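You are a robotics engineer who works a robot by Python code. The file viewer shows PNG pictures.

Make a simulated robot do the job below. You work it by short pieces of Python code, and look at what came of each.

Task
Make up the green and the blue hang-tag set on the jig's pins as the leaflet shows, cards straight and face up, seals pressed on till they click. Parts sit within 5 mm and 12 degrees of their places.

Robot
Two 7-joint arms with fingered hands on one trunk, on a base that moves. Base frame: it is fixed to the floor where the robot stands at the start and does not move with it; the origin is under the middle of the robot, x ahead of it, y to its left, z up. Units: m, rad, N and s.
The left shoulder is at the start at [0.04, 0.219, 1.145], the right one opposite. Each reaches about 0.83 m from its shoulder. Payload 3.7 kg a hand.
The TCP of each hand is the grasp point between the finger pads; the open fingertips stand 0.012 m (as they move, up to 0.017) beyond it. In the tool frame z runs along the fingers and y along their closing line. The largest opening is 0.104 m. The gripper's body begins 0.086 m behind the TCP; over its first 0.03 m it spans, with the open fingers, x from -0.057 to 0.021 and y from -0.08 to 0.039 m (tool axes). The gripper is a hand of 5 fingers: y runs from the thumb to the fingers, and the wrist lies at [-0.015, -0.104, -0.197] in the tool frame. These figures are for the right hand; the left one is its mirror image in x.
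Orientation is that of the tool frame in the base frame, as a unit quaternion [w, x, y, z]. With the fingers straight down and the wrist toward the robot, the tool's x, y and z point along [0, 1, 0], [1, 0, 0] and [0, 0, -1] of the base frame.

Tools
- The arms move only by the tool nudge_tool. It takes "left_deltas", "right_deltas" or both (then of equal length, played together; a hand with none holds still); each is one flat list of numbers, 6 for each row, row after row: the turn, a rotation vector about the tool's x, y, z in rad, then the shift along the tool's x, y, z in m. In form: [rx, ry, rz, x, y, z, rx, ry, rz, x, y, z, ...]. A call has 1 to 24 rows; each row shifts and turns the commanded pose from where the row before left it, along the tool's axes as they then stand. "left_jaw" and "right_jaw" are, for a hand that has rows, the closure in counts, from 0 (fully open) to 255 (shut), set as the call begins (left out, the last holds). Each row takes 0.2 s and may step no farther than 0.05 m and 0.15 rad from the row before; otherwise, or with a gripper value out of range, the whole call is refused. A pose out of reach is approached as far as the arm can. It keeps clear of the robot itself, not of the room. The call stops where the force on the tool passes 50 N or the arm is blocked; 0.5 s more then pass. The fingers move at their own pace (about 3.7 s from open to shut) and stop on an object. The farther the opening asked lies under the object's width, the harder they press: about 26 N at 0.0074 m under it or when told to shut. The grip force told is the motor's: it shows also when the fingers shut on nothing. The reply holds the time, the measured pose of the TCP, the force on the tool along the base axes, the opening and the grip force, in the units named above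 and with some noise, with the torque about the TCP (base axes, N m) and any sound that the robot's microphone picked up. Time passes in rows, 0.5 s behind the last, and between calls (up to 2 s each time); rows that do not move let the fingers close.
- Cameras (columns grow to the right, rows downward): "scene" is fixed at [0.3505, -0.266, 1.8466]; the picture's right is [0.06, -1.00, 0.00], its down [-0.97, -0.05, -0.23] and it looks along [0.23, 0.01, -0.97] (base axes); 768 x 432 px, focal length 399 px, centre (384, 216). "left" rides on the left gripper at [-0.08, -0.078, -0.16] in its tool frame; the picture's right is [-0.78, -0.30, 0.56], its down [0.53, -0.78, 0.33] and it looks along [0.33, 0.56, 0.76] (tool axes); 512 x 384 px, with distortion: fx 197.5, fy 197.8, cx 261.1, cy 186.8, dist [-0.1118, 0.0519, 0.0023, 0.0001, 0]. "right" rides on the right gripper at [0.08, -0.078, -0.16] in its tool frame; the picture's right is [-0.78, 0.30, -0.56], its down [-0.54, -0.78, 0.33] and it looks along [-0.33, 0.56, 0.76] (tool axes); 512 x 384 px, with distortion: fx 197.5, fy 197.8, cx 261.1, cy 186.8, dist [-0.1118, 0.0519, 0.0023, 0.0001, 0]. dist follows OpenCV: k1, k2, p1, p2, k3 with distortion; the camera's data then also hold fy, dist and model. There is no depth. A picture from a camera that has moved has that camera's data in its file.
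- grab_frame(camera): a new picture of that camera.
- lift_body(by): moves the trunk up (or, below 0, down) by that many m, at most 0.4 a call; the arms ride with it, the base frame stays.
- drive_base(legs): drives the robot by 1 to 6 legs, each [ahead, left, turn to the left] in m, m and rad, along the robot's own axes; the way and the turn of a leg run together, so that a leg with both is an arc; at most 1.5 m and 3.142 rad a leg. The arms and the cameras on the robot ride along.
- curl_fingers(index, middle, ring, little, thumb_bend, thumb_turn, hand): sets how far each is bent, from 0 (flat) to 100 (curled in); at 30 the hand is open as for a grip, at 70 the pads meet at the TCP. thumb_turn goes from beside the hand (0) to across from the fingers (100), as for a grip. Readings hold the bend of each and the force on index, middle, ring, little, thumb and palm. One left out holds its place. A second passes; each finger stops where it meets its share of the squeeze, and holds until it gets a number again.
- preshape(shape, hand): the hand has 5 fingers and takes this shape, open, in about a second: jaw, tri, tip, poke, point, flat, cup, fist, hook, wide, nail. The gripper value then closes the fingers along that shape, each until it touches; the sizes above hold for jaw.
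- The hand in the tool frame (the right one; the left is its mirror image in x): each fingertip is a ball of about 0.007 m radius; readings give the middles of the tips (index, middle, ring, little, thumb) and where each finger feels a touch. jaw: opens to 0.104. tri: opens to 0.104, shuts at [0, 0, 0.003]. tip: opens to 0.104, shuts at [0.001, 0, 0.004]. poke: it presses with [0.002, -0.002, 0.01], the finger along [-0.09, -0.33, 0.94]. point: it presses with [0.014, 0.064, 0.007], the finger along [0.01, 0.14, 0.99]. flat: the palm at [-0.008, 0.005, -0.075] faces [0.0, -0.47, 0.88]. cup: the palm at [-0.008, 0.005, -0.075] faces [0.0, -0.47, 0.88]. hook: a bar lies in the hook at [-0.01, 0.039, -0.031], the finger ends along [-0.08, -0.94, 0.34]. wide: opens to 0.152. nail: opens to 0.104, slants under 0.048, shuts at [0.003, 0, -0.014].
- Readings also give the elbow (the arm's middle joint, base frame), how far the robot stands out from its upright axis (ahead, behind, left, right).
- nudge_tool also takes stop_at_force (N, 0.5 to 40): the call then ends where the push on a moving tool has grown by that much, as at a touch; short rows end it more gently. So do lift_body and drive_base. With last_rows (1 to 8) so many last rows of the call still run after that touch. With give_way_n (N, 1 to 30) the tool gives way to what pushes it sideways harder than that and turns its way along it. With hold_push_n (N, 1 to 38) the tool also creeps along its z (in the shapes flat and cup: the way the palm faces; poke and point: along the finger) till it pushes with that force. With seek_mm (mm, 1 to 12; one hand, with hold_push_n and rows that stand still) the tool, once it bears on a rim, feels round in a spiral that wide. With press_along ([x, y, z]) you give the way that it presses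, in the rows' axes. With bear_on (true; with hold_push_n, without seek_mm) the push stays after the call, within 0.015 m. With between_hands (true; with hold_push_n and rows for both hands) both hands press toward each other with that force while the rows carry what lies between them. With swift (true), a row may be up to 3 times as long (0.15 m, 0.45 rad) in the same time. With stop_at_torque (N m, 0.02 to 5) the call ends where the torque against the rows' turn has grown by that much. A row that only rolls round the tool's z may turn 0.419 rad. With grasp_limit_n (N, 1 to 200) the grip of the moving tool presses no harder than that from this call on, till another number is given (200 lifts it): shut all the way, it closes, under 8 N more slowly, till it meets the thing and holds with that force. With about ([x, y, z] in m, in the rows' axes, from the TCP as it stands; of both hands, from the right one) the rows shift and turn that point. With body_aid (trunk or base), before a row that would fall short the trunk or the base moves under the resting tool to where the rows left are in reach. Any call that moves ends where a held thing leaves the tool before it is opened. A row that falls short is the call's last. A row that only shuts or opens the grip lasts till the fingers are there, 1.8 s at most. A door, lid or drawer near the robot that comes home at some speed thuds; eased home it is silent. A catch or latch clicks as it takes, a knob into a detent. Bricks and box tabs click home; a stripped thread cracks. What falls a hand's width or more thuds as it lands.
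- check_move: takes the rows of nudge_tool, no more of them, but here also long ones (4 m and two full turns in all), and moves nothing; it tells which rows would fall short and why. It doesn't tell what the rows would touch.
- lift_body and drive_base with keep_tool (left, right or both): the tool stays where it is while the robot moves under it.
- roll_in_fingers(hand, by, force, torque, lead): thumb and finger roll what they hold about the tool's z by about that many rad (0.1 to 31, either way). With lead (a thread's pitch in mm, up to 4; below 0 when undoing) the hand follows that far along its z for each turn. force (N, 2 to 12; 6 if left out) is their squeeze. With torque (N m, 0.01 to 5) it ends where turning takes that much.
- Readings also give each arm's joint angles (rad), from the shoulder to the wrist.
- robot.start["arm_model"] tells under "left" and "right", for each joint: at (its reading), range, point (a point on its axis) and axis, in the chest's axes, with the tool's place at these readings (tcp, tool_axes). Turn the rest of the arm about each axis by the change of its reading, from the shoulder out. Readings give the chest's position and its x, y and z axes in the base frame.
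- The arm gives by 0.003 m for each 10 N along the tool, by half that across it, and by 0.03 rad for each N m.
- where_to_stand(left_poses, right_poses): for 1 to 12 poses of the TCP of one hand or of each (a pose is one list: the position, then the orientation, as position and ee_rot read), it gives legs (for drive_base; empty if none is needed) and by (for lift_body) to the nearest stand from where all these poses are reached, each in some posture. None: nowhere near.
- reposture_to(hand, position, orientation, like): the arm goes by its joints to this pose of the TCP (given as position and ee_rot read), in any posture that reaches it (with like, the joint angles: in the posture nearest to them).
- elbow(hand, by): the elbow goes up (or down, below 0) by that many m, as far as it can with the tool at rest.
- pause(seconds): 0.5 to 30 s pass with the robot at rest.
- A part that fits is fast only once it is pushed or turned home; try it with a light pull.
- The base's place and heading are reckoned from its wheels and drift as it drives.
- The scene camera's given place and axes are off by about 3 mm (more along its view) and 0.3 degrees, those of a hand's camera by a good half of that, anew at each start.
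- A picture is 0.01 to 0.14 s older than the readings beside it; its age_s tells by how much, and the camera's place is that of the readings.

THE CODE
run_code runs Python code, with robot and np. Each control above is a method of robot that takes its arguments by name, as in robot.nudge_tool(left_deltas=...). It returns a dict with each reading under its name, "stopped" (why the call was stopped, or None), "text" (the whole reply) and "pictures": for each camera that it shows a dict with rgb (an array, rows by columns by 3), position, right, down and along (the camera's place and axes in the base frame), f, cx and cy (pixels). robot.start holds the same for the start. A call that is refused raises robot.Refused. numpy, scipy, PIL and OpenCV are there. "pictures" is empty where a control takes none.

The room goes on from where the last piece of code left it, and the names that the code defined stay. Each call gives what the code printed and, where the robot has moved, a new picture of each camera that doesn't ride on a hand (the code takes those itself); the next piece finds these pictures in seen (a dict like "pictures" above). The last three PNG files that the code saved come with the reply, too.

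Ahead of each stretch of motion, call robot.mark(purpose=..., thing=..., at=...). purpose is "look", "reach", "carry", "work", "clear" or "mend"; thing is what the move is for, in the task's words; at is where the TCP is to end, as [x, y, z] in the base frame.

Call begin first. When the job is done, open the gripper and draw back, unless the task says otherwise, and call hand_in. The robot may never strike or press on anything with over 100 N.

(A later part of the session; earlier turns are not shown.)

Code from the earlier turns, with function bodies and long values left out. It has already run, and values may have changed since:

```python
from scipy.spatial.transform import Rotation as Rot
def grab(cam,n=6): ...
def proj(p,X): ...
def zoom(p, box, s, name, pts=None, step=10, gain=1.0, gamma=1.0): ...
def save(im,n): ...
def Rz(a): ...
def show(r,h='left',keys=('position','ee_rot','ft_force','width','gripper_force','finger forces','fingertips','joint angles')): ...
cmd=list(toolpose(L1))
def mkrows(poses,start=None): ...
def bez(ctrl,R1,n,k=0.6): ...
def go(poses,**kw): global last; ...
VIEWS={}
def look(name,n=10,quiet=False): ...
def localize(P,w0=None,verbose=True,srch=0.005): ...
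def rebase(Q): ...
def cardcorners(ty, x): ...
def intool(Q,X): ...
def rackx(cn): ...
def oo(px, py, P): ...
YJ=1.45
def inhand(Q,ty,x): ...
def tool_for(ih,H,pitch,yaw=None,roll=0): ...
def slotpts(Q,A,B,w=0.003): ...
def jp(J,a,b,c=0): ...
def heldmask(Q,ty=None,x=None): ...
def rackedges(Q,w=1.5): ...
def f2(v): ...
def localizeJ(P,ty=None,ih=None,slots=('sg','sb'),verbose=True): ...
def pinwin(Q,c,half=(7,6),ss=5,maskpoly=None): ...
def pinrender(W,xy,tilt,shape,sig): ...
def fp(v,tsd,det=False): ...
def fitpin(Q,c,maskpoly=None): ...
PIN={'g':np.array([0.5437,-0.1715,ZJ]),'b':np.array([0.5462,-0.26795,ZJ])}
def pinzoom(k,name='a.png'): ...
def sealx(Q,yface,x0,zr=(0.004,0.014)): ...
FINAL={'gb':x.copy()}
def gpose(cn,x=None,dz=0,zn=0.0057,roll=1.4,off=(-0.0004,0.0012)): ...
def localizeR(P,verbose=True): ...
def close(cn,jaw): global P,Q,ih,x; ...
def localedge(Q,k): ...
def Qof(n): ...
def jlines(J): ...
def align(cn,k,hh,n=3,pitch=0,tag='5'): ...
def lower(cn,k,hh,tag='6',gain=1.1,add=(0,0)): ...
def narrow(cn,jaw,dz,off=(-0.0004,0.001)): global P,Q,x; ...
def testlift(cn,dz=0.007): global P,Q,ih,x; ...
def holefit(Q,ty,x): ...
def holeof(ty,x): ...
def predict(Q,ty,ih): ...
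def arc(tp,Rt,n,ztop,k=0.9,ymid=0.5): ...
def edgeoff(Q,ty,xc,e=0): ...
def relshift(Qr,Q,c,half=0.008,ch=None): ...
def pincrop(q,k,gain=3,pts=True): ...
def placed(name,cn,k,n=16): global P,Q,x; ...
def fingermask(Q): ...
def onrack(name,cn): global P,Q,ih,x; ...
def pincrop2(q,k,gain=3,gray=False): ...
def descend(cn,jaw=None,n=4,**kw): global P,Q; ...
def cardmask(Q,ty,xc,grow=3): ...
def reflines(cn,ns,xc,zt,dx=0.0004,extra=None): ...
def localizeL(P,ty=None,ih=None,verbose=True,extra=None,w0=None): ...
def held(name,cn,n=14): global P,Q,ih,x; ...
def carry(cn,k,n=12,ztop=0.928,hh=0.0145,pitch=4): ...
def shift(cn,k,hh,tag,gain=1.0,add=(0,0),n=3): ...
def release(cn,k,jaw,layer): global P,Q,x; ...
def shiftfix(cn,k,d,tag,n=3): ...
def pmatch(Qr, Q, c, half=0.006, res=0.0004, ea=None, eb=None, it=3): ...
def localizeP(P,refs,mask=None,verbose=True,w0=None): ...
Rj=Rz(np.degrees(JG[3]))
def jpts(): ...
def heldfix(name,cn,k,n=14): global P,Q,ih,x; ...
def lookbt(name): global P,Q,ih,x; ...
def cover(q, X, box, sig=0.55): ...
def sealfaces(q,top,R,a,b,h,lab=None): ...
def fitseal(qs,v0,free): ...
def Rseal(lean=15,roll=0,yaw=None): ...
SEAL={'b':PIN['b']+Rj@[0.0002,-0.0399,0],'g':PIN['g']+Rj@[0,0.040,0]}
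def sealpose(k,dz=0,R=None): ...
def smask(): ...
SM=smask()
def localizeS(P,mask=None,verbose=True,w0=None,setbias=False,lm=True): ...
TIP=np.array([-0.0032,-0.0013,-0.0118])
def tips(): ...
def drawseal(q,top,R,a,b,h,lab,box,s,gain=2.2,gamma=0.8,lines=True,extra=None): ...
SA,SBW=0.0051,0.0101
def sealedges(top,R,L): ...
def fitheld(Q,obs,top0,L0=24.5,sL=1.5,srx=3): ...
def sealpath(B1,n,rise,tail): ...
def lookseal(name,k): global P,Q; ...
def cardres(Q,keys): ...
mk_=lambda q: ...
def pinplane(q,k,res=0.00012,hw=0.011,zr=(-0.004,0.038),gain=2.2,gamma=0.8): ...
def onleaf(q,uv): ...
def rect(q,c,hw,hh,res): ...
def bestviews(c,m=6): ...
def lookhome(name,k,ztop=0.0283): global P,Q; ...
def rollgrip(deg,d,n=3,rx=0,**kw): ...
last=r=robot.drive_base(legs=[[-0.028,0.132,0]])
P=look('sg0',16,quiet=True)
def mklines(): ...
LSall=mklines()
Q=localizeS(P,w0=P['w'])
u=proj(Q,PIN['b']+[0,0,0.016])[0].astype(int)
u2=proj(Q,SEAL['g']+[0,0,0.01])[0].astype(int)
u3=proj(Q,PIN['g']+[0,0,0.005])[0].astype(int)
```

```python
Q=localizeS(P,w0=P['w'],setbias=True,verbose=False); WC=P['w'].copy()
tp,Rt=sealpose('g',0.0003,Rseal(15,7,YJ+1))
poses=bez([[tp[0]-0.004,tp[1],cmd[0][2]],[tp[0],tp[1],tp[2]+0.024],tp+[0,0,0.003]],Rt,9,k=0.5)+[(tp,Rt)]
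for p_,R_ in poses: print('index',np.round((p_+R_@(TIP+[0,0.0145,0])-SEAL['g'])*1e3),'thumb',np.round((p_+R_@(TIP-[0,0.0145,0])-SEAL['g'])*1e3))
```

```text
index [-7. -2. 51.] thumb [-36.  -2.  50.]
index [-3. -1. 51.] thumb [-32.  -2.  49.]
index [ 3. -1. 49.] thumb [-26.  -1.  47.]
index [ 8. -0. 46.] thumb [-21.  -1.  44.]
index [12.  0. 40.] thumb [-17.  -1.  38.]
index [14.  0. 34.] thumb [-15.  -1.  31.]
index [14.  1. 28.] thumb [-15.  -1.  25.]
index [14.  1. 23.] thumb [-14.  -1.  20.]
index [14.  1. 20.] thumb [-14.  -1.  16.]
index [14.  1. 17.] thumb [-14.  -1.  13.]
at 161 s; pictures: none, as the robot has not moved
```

```python
tp,Rt=sealpose('g',-0.0002,Rseal(15,7,YJ+1))
poses=bez([[tp[0]-0.004,tp[1],cmd[0][2]],[tp[0],tp[1],tp[2]+0.024],tp+[0,0,0.003]],Rt,9,k=0.5)+[(tp,Rt)]
r=go(poses,stop_at_force=5,left_jaw=219); show(r,keys=('width','finger forces','fingertips','ft_force','joint angles'))
def lookg(name,c,ztop,h):
    global P,Q
    P=look(name,24,quiet=True); Q=localizeS(P,mask=mk_,w0=WC); rebase(Q); Q['mask']=P['mask']
    print('tips - ref',((tips()-c)@Rj)*1e3)
    box=(246,204,298,236)
    save(np.vstack([drawseal(Q,c+[0,0,ztop],Rj,SA,SBW,h,[0.0044,0.0046,min(h,0.0205)],box,20,lines=l_) for l_ in(False,True)]),'a.png')
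lookg('sg2',SEAL['g'],0.0197,0.0197)
```

```text
t 163.6 stopped: None
   width 0.0144
   finger forces [0.0, 0.1, 0.0, 0.0, 0.0, 0.1]
   fingertips [[-0.0029, 0.0148, -0.013], [0.0088, -0.0043, -0.0467], [0.0252, -0.0069, -0.0551], [0.0366, -0.0072, -0.0625], [-0.0036, -0.0151, -0.0145]]
   ft_force [0.0, -0.4, -0.1]
   joint angles [1.918, 0.536, -2.286, 2.381, -2.416, 1.504, -1.162]
w [-0.87 -2.53  0.7   0.09 -1.54 -0.93] sd [0.08 0.12 0.07 0.71 0.47 0.35] lm 35 0.16 [('l1.2', 88, -0.0), ('l1.3', 124, -0.04), ('l1.1a', 60, -0.06), ('l1.1b', 119, -0.01), ('l2.3', 254, -0.14), ('l2.1a', 76, 0.05), ('bt.1', 115, -0.02), ('bt.2', 81, 0.0), ('bt.3', 91, 0.07), ('jfar_b', 59, 0.08), ('jfar_g', 15, 0.04), ('jfar_m', 100, -0.12)]
map-cmd mm [ 0.06 -1.4   1.42] mrad [-0.5  2.  -2.9]
tips - ref [[ 15.366   -0.468   16.2013]
 [-14.4498  -2.005   13.877 ]]
at 164 s; pictures: scene, a.png
```

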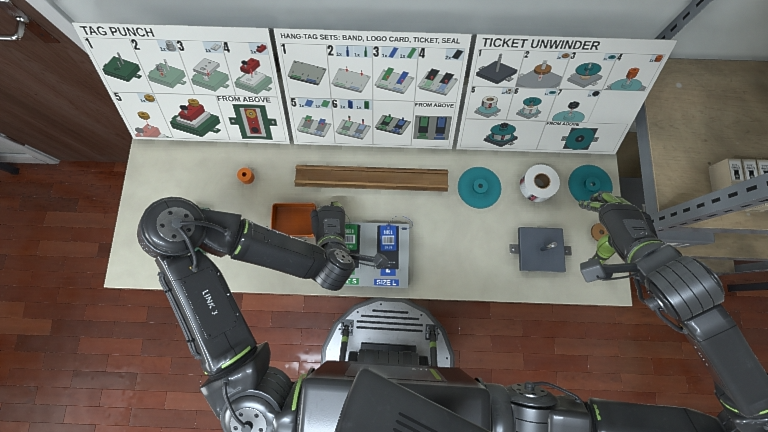

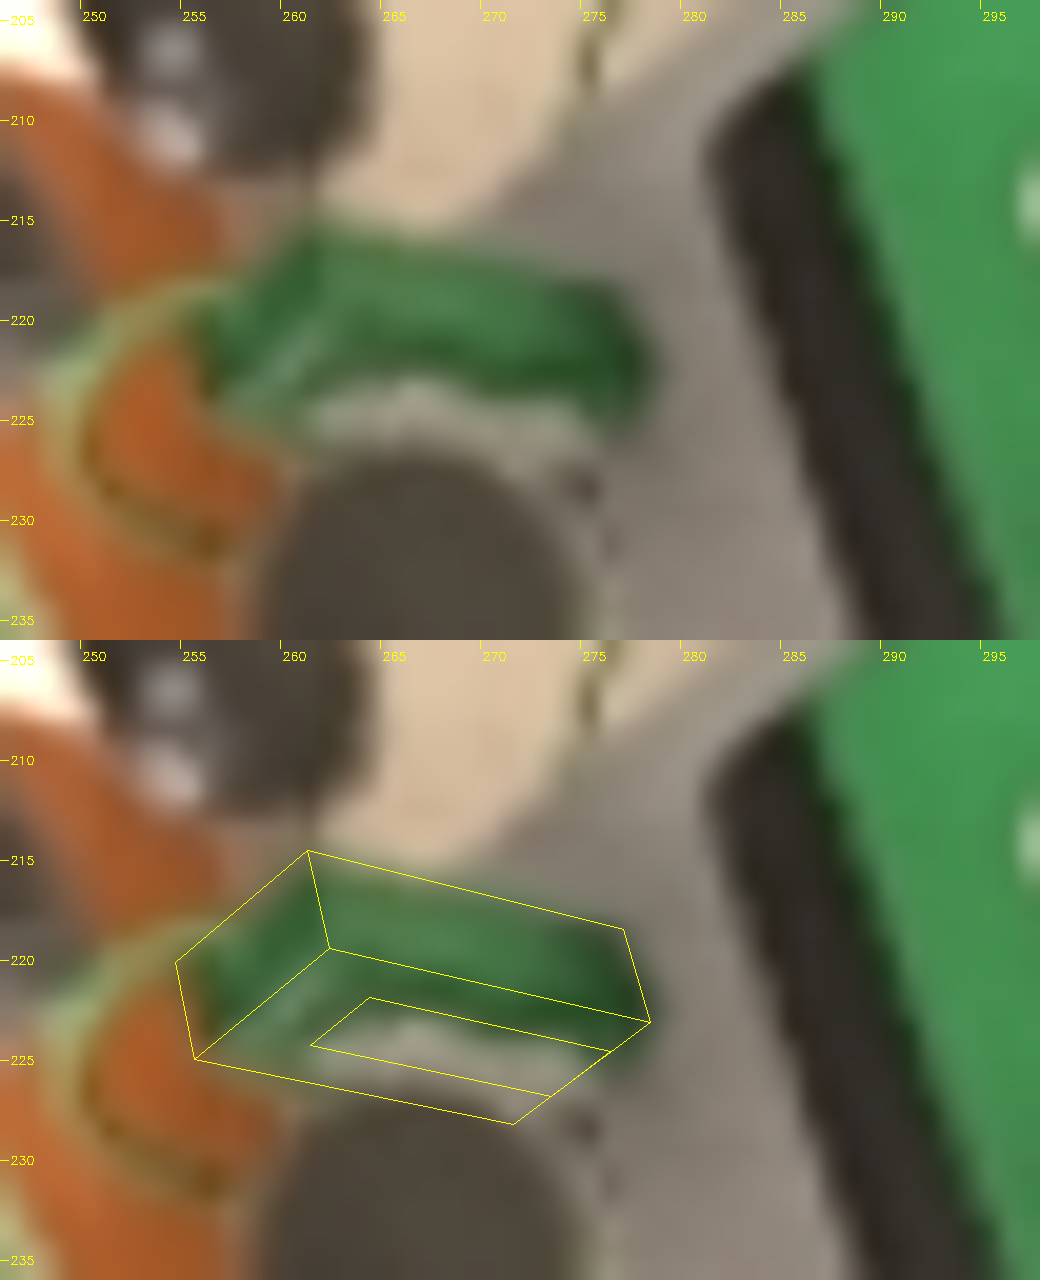

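```python
p1=cmd[0]+[0.0002,0.0011,-0.0009]
r=go([(p1,cmd[1])]*4,left_jaw=255,grasp_limit_n=14); show(r,keys=('width','gripper_force','finger forces','fingertips','ft_force'))
lookg('sg3',SEAL['g'],0.0197,0.0197)
```

```text
t 164.9 stopped: None
   width 0.0019
   gripper_force 13.6
   finger forces [10.8, 0.0, 0.0, 0.1, 10.4, 0.1]
   fingertips [[-0.0052, 0.0059, -0.0139], [0.0083, -0.0036, -0.0503], [0.0249, -0.0074, -0.0589], [0.0353, -0.0079, -0.0644], [-0.0035, -0.0098, -0.0162]]
   ft_force [-0.5, 0.4, -1.2]
   left_mean force [-0.11, -0.18, 0.03]
   left_touch [[-0.0034, 0.0009, -0.0104], None, None, None, [-0.0031, -0.0049, -0.012]]
   right_mean force [-0.03, -0.29, 0.11]
w [ 0.88 -1.63 -0.69 -0.65  0.47 -1.46] sd [0.08 0.11 0.07 0.7  0.47 0.35] lm 34 0.17 [('l1.2', 89, -0.01), ('l1.3', 124, 0.0), ('l1.1a', 62, -0.08), ('l1.1b', 121, -0.03), ('l2.3', 267, -0.16), ('l2.1a', 73, 0.06), ('bt.1', 117, 0.0), ('bt.2', 78, -0.1), ('bt.3', 93, 0.07), ('jfar_b', 60, 0.05), ('jfar_g', 22, -0.12), ('jfar_m', 109, -0.12)]
map-cmd mm [ 0.72  0.51 -1.87] mrad [-0.6  0.1  0.9]
tips - ref [[ 7.5053 -1.4623 12.6404]
 [-8.4157 -0.6815 13.4019]]
at 165 s; pictures: scene, a.png
```

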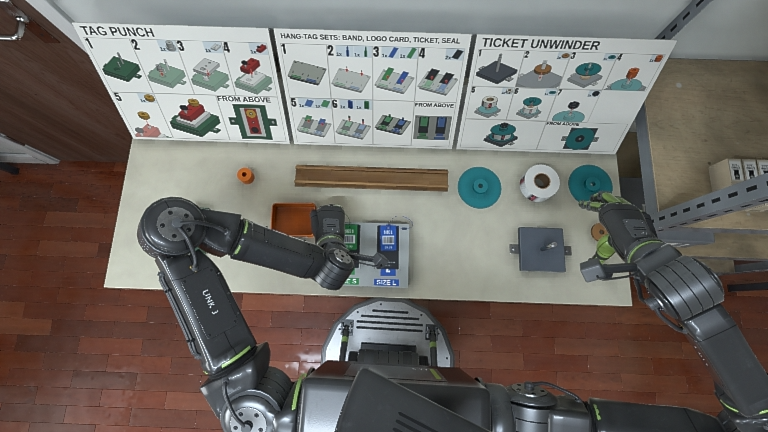

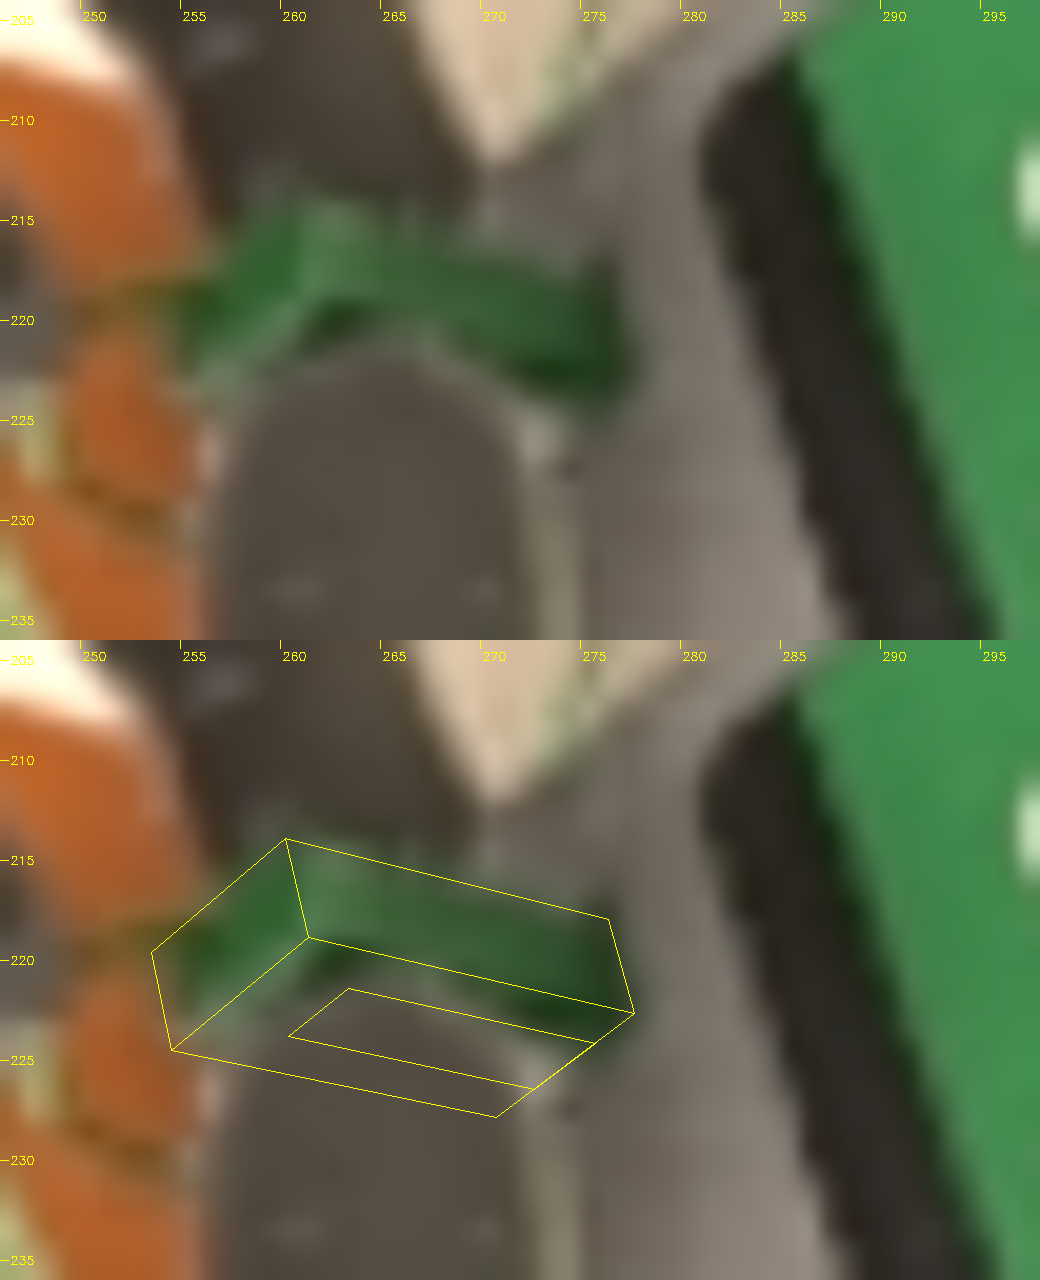

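```python
Ls_=0.0245
ihs=(intool(Q,SEAL['g']+[-0.0001,-0.0003,0.0194-Ls_]),cmd[1].T@Rz(YJ)); print(ihs[0]*1e3)
B0=cmd[0]+cmd[1]@ihs[0]; B1=PIN['g']+[0,0,0.0148]; p0=cmd[0].copy(); R_=cmd[1]; d=B1-B0
robot.mark(purpose='carry',thing='green seal',at=[float(v) for v in p0+d])
pre=[(p0+[0.0004,-0.0003,0.003],R_),(p0+[0.0004,-0.0003,0.008],R_)]
cmd[0]=pre[-1][0]; mid=bez([p0+[0,0,0.024],p0+[0,d[1]*0.3,0.029],p0+d+[0,0,0.012],p0+d+[0,0,0.005]],R_,7,k=0.5); cmd[0]=p0
poses=pre+mid+[(p0+d+[0,0,0.002],R_),(p0+d,R_)]
print([np.round((p_+R_@ihs[0]-PIN['g'])*1e3).tolist() for p_,_ in poses])
c=robot.check_move(left_deltas=mkrows(poses))['text']; assert c.startswith('every'),c
r=go(poses); show(r,keys=('width','finger forces','fingertips','ft_force','joint angles'))
def lookseal(name,k):
    global P,Q
    P=look(name,24,quiet=True); Q=localizeS(P,mask=mk_,w0=WC); rebase(Q); Q['mask']=P['mask']
    Rs=cmd[1]@ihs[1]; B=cmd[0]+cmd[1]@ihs[0]; print('bottom - pin mm',(B-PIN[k])*1e3,'seal rot deg',np.round(np.degrees(Rot.from_matrix(Rs).as_rotvec()),1))
    box=(248,204,300,236); ex_=proj(Q,[PIN[k]+[0,0,z] for z in(0.0023,0.004,0.0113)])
    save(np.vstack([drawseal(Q,B+Rs[:,2]*Ls_,Rs,SA,SBW,Ls_,None,box,21,lines=False),drawseal(Q,B+Rs[:,2]*Ls_,Rs,SA,SBW,Ls_,[0.0044,0.0046,0.0205],box,21,extra=ex_)]),'a.png')
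    return (B-PIN[k])*1e3
e=lookseal('sg5','g')
```

```text
[-8.2575 -4.5613  5.2723]
[[-1.0, 39.0, -2.0], [-1.0, 39.0, 3.0], [-1.0, 39.0, 8.0], [-1.0, 36.0, 15.0], [-1.0, 29.0, 20.0], [-1.0, 20.0, 23.0], [-0.0, 11.0, 24.0], [-0.0, 4.0, 23.0], [0.0, 0.0, 20.0], [0.0, 0.0, 17.0], [0.0, 0.0, 15.0]]
t 167.5 stopped: None
   width 0.001
   finger forces [12.4, 0.0, 0.0, 0.1, 12.3, 0.0]
   fingertips [[-0.004, 0.0066, -0.0135], [0.0078, -0.0029, -0.0584], [0.0252, -0.0054, -0.0654], [0.0366, -0.0049, -0.0714], [-0.0024, -0.0116, -0.0144]]
   ft_force [0.3, -0.1, 0.0]
   joint angles [1.925, 0.421, -2.183, 2.337, -2.286, 1.55, -1.147]
   left_touch [[-0.0015, 0.0016, -0.01], None, None, None, [0.0002, -0.0042, -0.0101]]
w [-0.21 -1.84 -0.25  0.21 -0.44 -2.33] sd [0.08 0.13 0.09 0.75 0.41 0.35] lm 41 0.13 [('l1.2', 61, 0.01), ('l1.3', 74, -0.04), ('l1.1a', 52, -0.02), ('l1.1b', 78, -0.1), ('l2.2', 115, -0.0), ('l2.3', 181, -0.18), ('l2.1a', 75, 0.08), ('l2.1b', 132, -0.04), ('bt.1', 100, -0.09), ('bt.2', 74, -0.01), ('bt.3', 71, -0.03), ('jfar_b', 31, 0.14), ('jfar_m', 59, -0.15)]
map-cmd mm [-0.41  0.22  0.44] mrad [ 0.6  0.8 -0.4]
bottom - pin mm [-0.4174  0.2241 15.234 ] seal rot deg [0.  0.  1.4]
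at 168 s; pictures: scene, a.png
```

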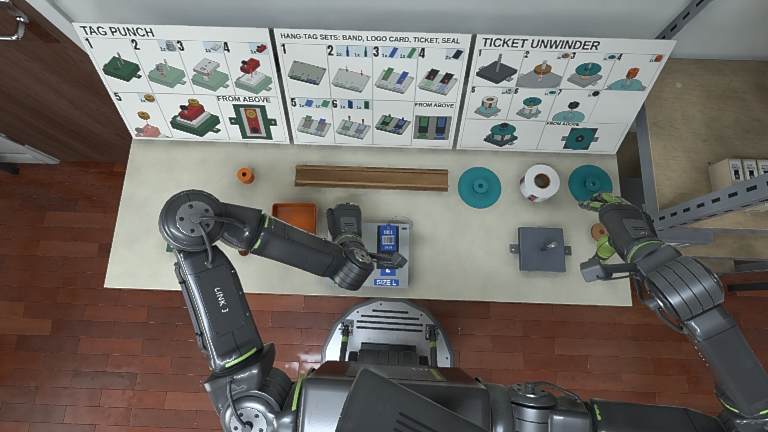

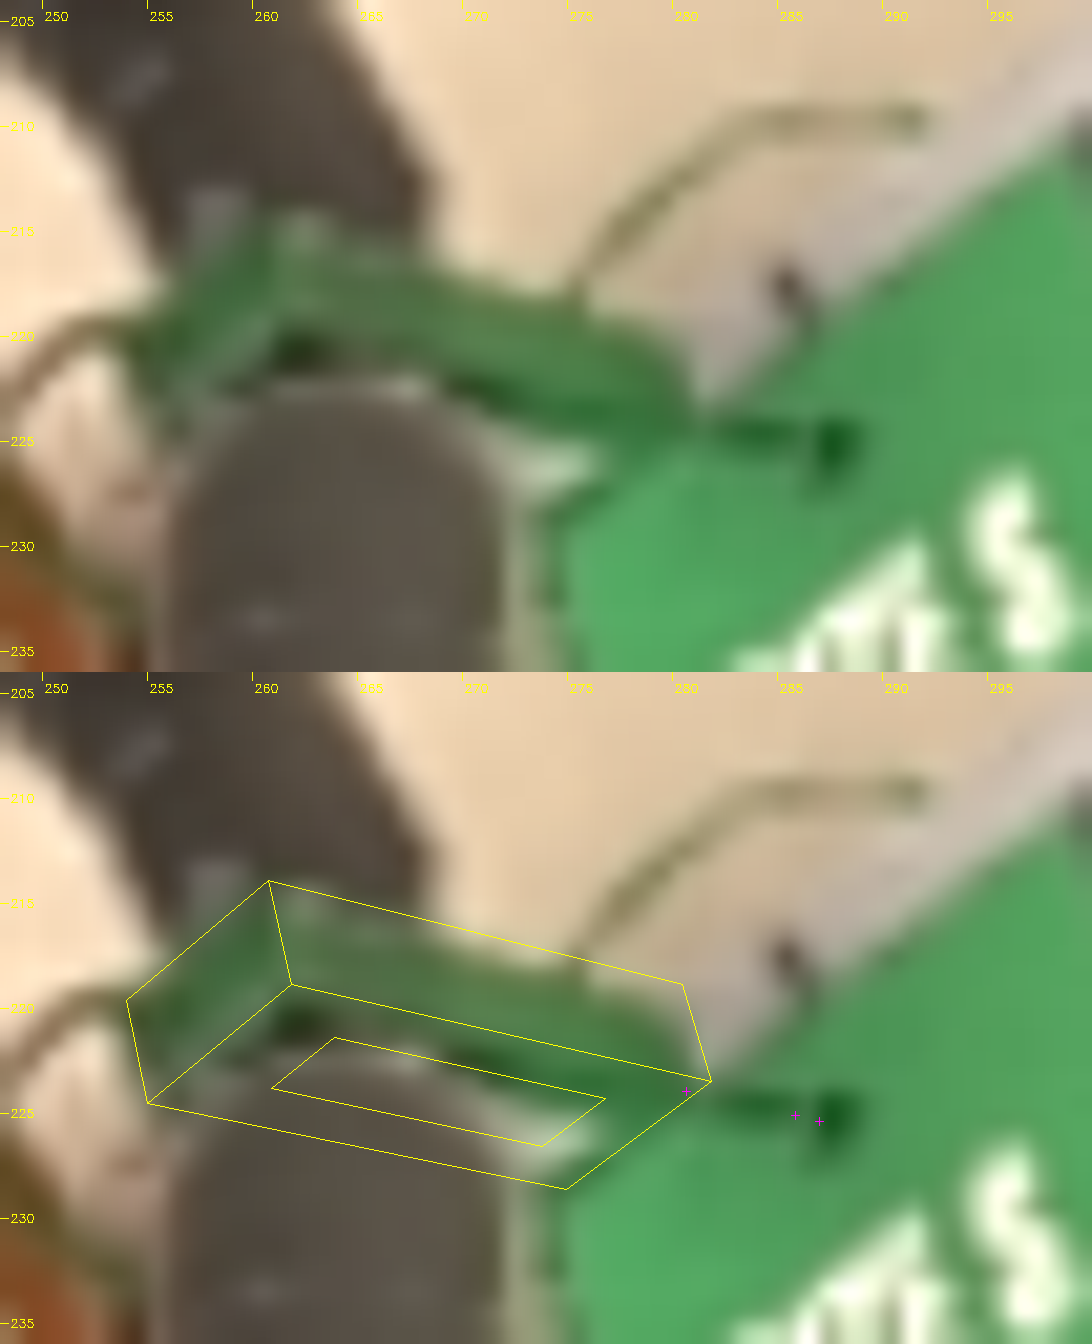

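```python
ihs=(ihs[0]+cmd[1].T@np.array([-0.0002,0.0009,0.0001]),ihs[1]); GP=ihs[0]+ihs[1][:,2]*0.017
robot.mark(purpose='work',thing='green seal',at=[float(v) for v in cmd[0]-[0,0,0.012]])
p0=cmd[0].copy()
r=go([(p0+[0.0005,-0.0009,-z*1e-3],cmd[1]) for z in (0.8,2.2,3.4,4.4,5.4,6.4,7.4)],stop_at_force=5); show(r,keys=('width','finger forces','fingertips','ft_force'))
e=lookseal('sg6','g')
```

```text
t 169.3 stopped: None
   width 0.0007
   finger forces [11.6, 0.0, 0.0, 0.1, 11.7, 0.0]
   fingertips [[-0.0051, 0.0067, -0.0133], [0.0076, -0.0029, -0.059], [0.0256, -0.0041, -0.0662], [0.0366, -0.0049, -0.0714], [-0.0024, -0.0116, -0.0144]]
   ft_force [-0.7, 0.5, -0.3]
   left_touch [[-0.0017, 0.0025, -0.0104], None, None, None, [-0.002, -0.0054, -0.0105]]
w [-0.49 -0.87 -0.89  0.35 -1.16 -3.5 ] sd [0.08 0.12 0.1  0.77 0.41 0.34] lm 40 0.14 [('l1.2', 62, -0.04), ('l1.3', 76, -0.04), ('l1.1a', 53, -0.06), ('l1.1b', 82, -0.18), ('l2.2', 123, -0.02), ('l2.3', 187, -0.18), ('l2.1a', 76, 0.13), ('l2.1b', 146, -0.02), ('bt.1', 102, -0.07), ('bt.2', 76, -0.06), ('bt.3', 74, -0.04), ('jfar_m', 56, -0.19)]
map-cmd mm [ 0.62 -0.34  0.39] mrad [ 0.1  1.  -0.2]
bottom - pin mm [ 0.4978 -0.1179  8.3255] seal rot deg [0.  0.1 1.4]
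at 169 s; pictures: scene, a.png
```

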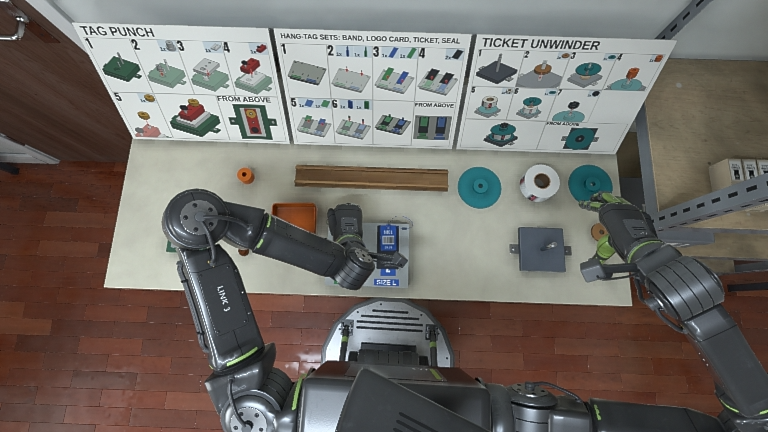

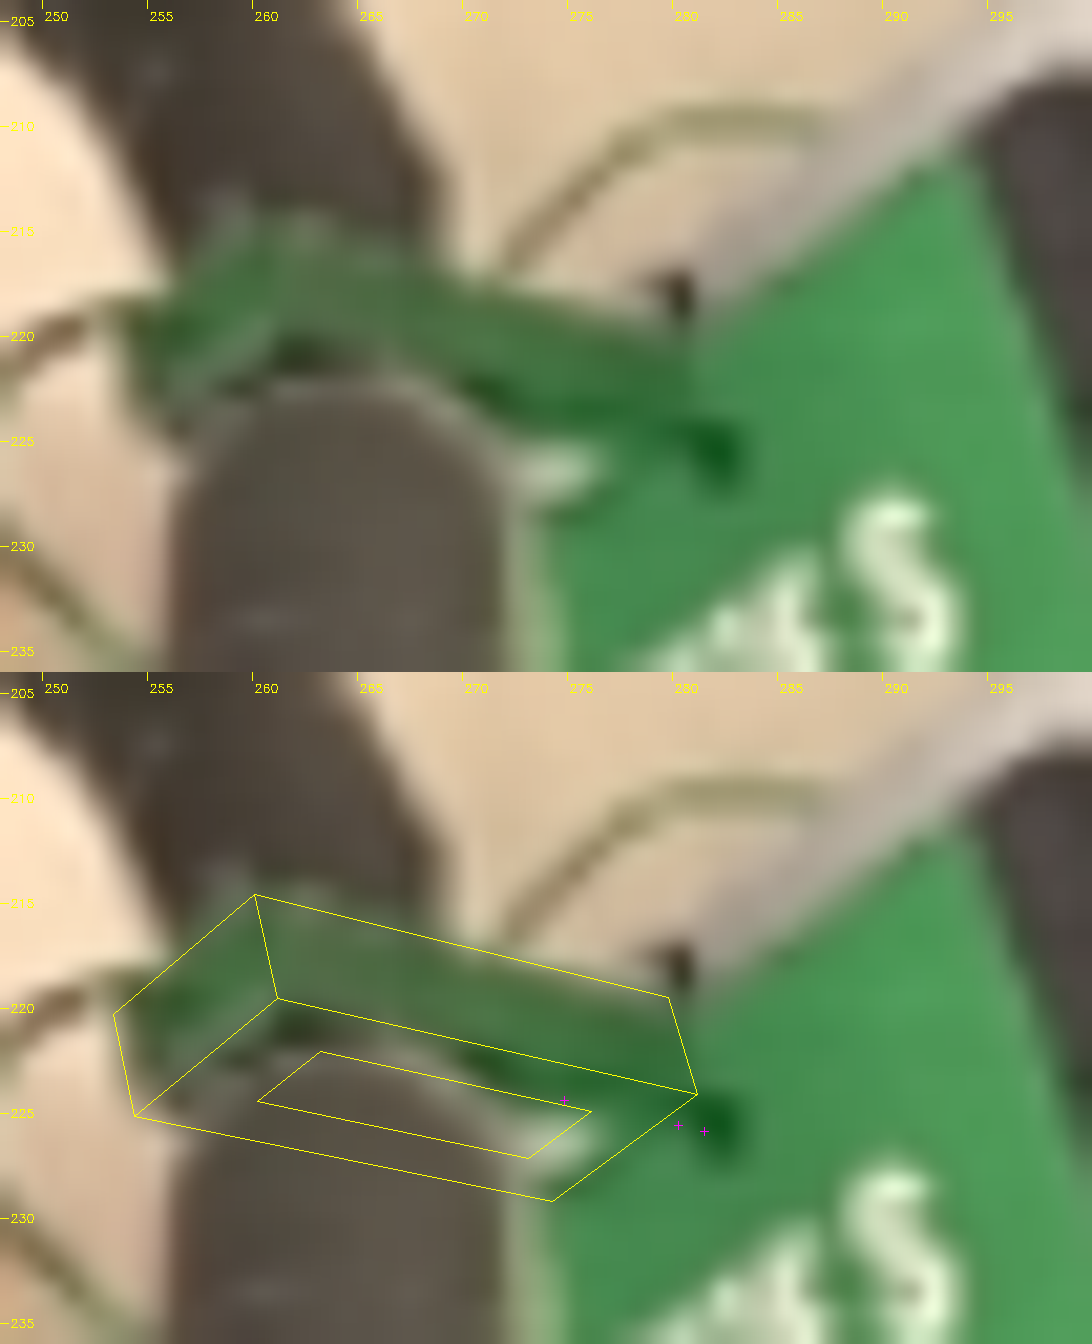

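```python
p0=cmd[0].copy()
r=go([(p0+[-0.0002,0.0001,-z*1e-3],cmd[1]) for z in (1.2,2.8,4.6,6.4,8.2,9.8,11)],stop_at_force=15); show(r,keys=('width','finger forces','fingertips','ft_force'))
def lookhome(name,k,ztop=0.0283):
    global P,Q
    P=look(name,24,quiet=True); Q=localizeS(P,mask=mk_,w0=WC,verbose=False); rebase(Q)
    g=(cmd[0]+cmd[1]@GP-PIN[k])*1e3; Q['mask']=P['mask']; print('grip point - pin mm',g,cardres(Q,[c for c in LSall if c[:2] in('l1','gt')]))
    box=(246,204,298,236)
    save(np.vstack([drawseal(Q,PIN[k]+[0,0,ztop],Rj,SA,SBW,0.0245,[0.0044,0.0046,0.0205],box,20,lines=l_) for l_ in(False,True)]),'a.png'); return g
print('before',cardres(Q,[c for c in LSall if c[:2] in('l1','gt')]))
g=lookhome('sg7','g')
```

```text
t 171.1 stopped: None
   width 0.0019
   finger forces [14.5, 0.1, 0.1, 0.0, 15.4, 0.0]
   fingertips [[-0.0052, 0.0062, -0.0141], [0.0081, -0.0013, -0.0577], [0.0245, -0.0039, -0.0654], [0.0366, -0.0049, -0.0714], [-0.0007, -0.0114, -0.0162]]
   ft_force [-1.4, 3.7, 11.8]
   left_touch [[-0.002, 0.0005, -0.0102], None, None, None, [-0.0007, -0.0057, -0.0106]]
   heard snap
before {'l1.2': 0.12, 'l1.3': 0.61, 'l1.1a': 0.05, 'l1.1b': 0.03, 'gt.1': -0.2, 'gt.2': 0.16, 'gt.3': -0.08}
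map-cmd mm [-0.1  -0.59  6.04] mrad [ -0.9 -11.    1.7]
grip point - pin mm [ 0.1297 -0.613  20.329 ] {'l1.2': 0.13, 'l1.3': 0.59, 'l1.1a': 0.02, 'l1.1b': 0.03, 'gt.1': -0.28, 'gt.2': 0.13, 'gt.3': -0.1}
at 171 s; pictures: scene, a.png
```

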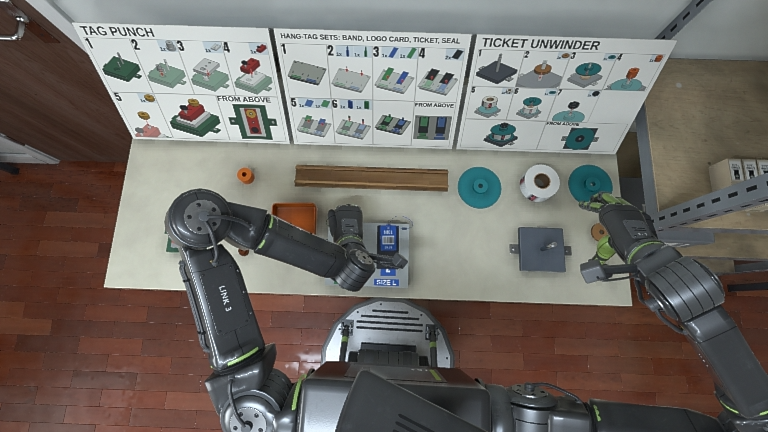

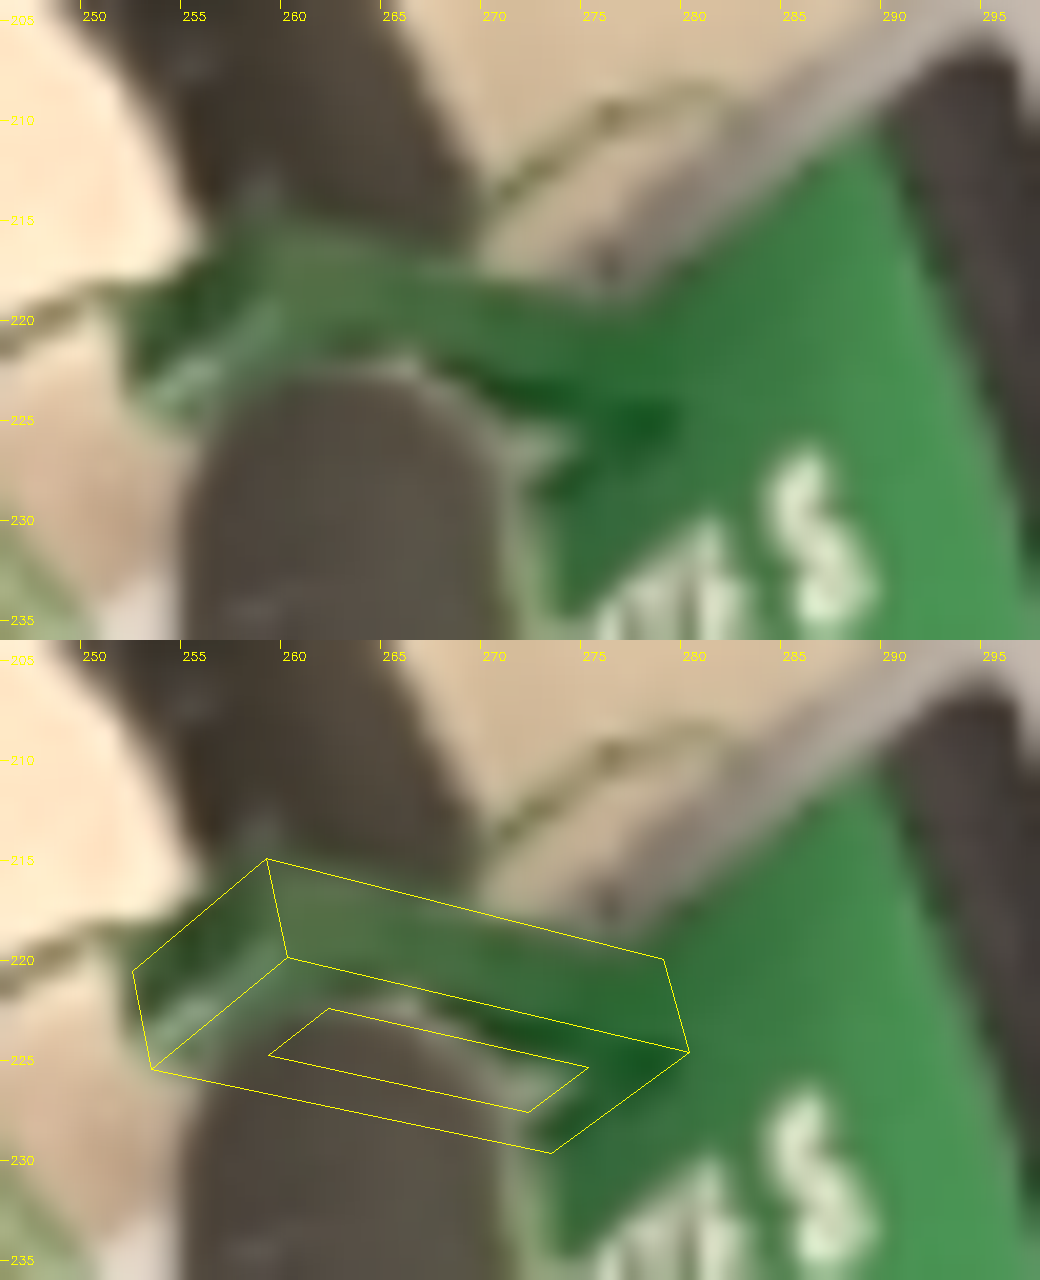

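```python
END=np.array([0.525,-0.03,0.99])
robot.mark(purpose='clear',thing='green seal',at=[float(v) for v in END])
p0=cmd[0].copy()
r=go([(p0+[0,0,z*1e-3],cmd[1]) for z in (2.3,4.4,5.8,8)],left_jaw=196); show(r,keys=('width','finger forces','ft_force'))
g=lookhome('sg8','g')
if 'heard' not in r and max(r['left_finger forces'])<0.5 and r['left_width']>0.015:
    p0=cmd[0].copy(); R_=cmd[1]; pre=[(p0+[0,0,0.005],R_),(p0+[0,0,0.016],R_),(p0+[0,0,0.031],R_)]
    cmd[0]=pre[-1][0]; mid=bez([p0+[0,0,0.075],END-[0,0.05,0.005],END],R_,9,k=0.4); cmd[0]=p0
    poses=pre+mid; c=robot.check_move(left_deltas=mkrows(poses))['text']; print(c.split('\n')[0]); assert c.startswith('every')
    r=go(poses,left_jaw=140); show(r,keys=('position','width','finger forces','ft_force'))
    P=look('end',24,quiet=True); S=grab('scene',16); VIEWS['S_end']=S
    save(zoom(P,(0,0,512,384),2.6,None,gain=1.1,step=50),'b.png'); zoom(S,(310,200,430,300),9,'c.png')
```

```text
t 172.3 stopped: None
   width 0.0253
   finger forces [0.0, 0.0, 0.1, 0.0, 0.0, 0.0]
   ft_force [-0.5, 0.3, -0.7]
map-cmd mm [-0.57 -0.07 -6.81] mrad [ 2.5  7.9 -0.7]
grip point - pin mm [-0.3665 -0.7066 21.5345] {'l1.2': 0.09, 'l1.3': 0.61, 'l1.1a': 0.03, 'l1.1b': 0.05, 'gt.1': -0.16, 'gt.2': 0.12, 'gt.3': -0.11}
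left hand would fall short: row 9, 10, 11 (row 9: joint 4 at its end (1 is at the shoulder); short by 0.009 m and 0.0 rad; the last pose is in reach with the trunk moved by -0.05 m; with body_aid the robot looks for a place from which the rows are in reach)
Traceback (most recent call last):
  File "code158", line 9, in <module>
    poses=pre+mid; c=robot.check_move(left_deltas=mkrows(poses))['text']; print(c.split('\n')[0]); assert c.startswith('every')
                                                                                                          ~~~~~~~~~~~~^^^^^^^^^
AssertionError
at 172 s; pictures: scene, a.png
```

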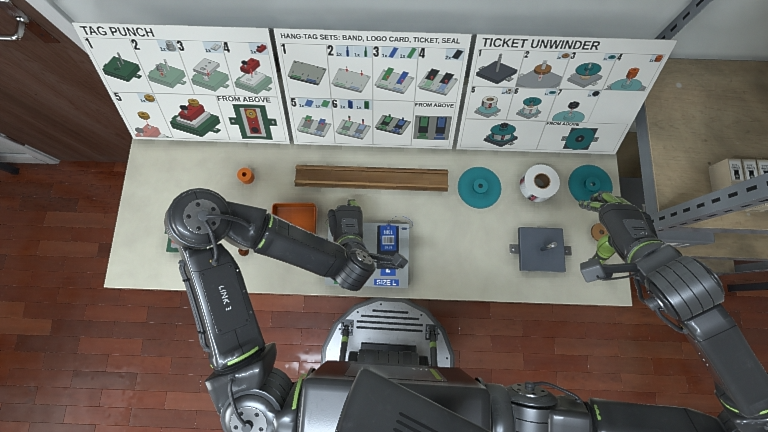

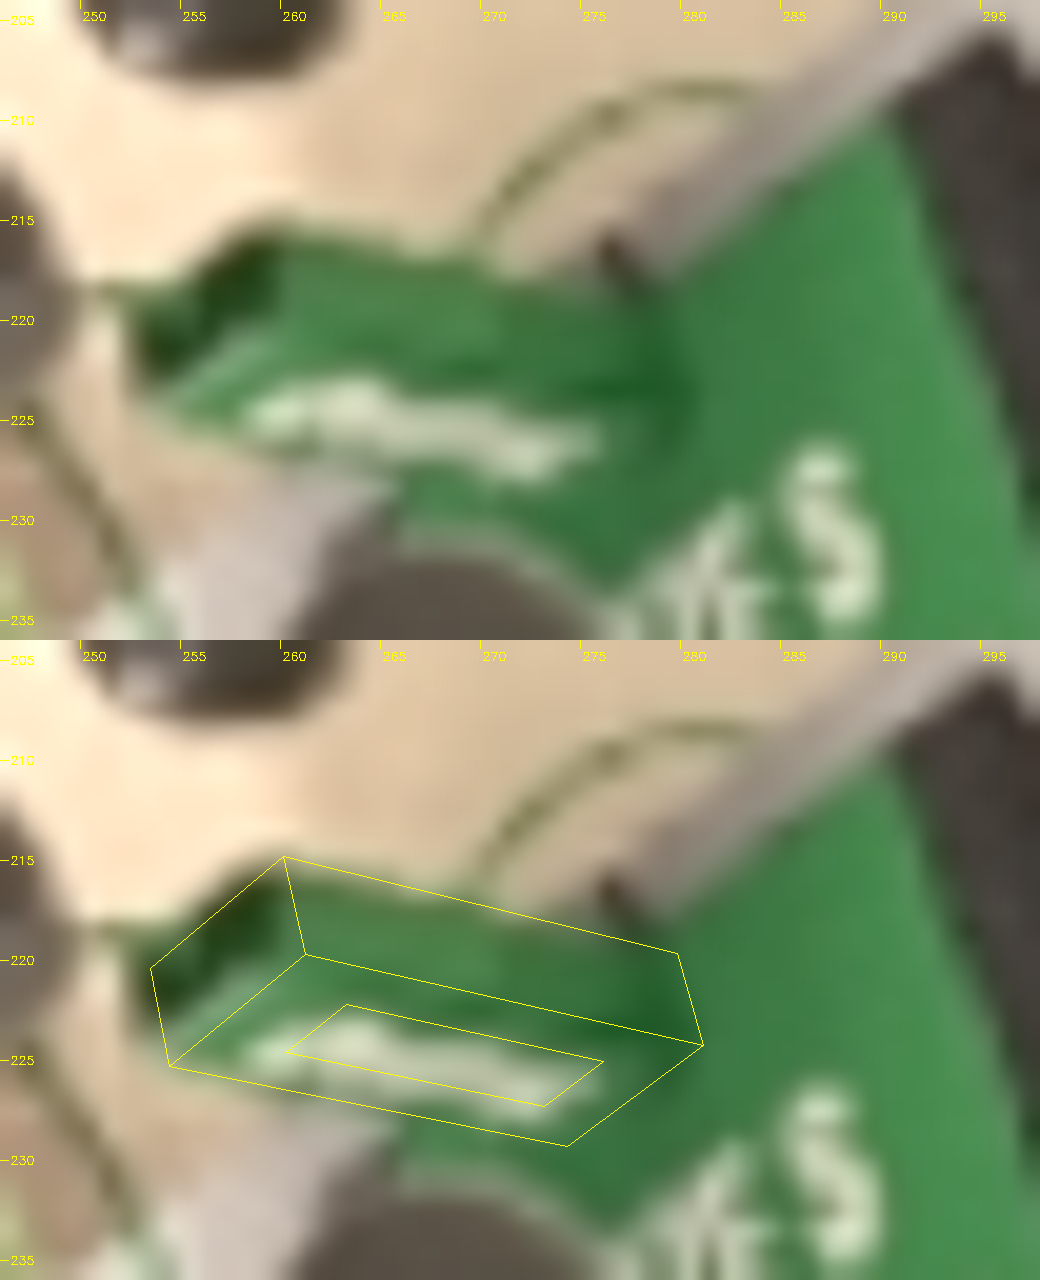

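```python
END=np.array([0.54,-0.03,1.0])
robot.mark(purpose='clear',thing='green seal',at=[float(v) for v in END])
p0=cmd[0].copy(); R_=cmd[1]; pre=[(p0+[0,0,0.005],R_),(p0+[0,0,0.016],R_),(p0+[0,0,0.031],R_)]
cmd[0]=pre[-1][0]; mid=bez([p0+[0,0,0.08],END-[0,0.05,0.005],END],Rseal(10,0),9,k=0.4); cmd[0]=p0
poses=pre+mid; c=robot.check_move(left_deltas=mkrows(poses))['text']; print(c.split('\n')[0]); assert c.startswith('every')
r=go(poses,left_jaw=0); show(r,keys=('position','width','finger forces','ft_force'))
P=look('end',24,quiet=True); S=grab('scene',16); VIEWS['S_end']=S
save(zoom(P,(0,0,512,384),2.6,None,gain=1.1,step=50),'b.png'); zoom(S,(310,200,430,300),9,'c.png')
```

```text
every row is in reach
t 175.3 stopped: None
   position [0.5403, -0.0254, 1.0009]
   width 0.0943
   finger forces [0.0, 0.1, 0.0, 0.0, 0.1, 0.0]
   ft_force [-0.6, -0.6, -0.2]
at 179 s; pictures: scene, b.png, c.png
```

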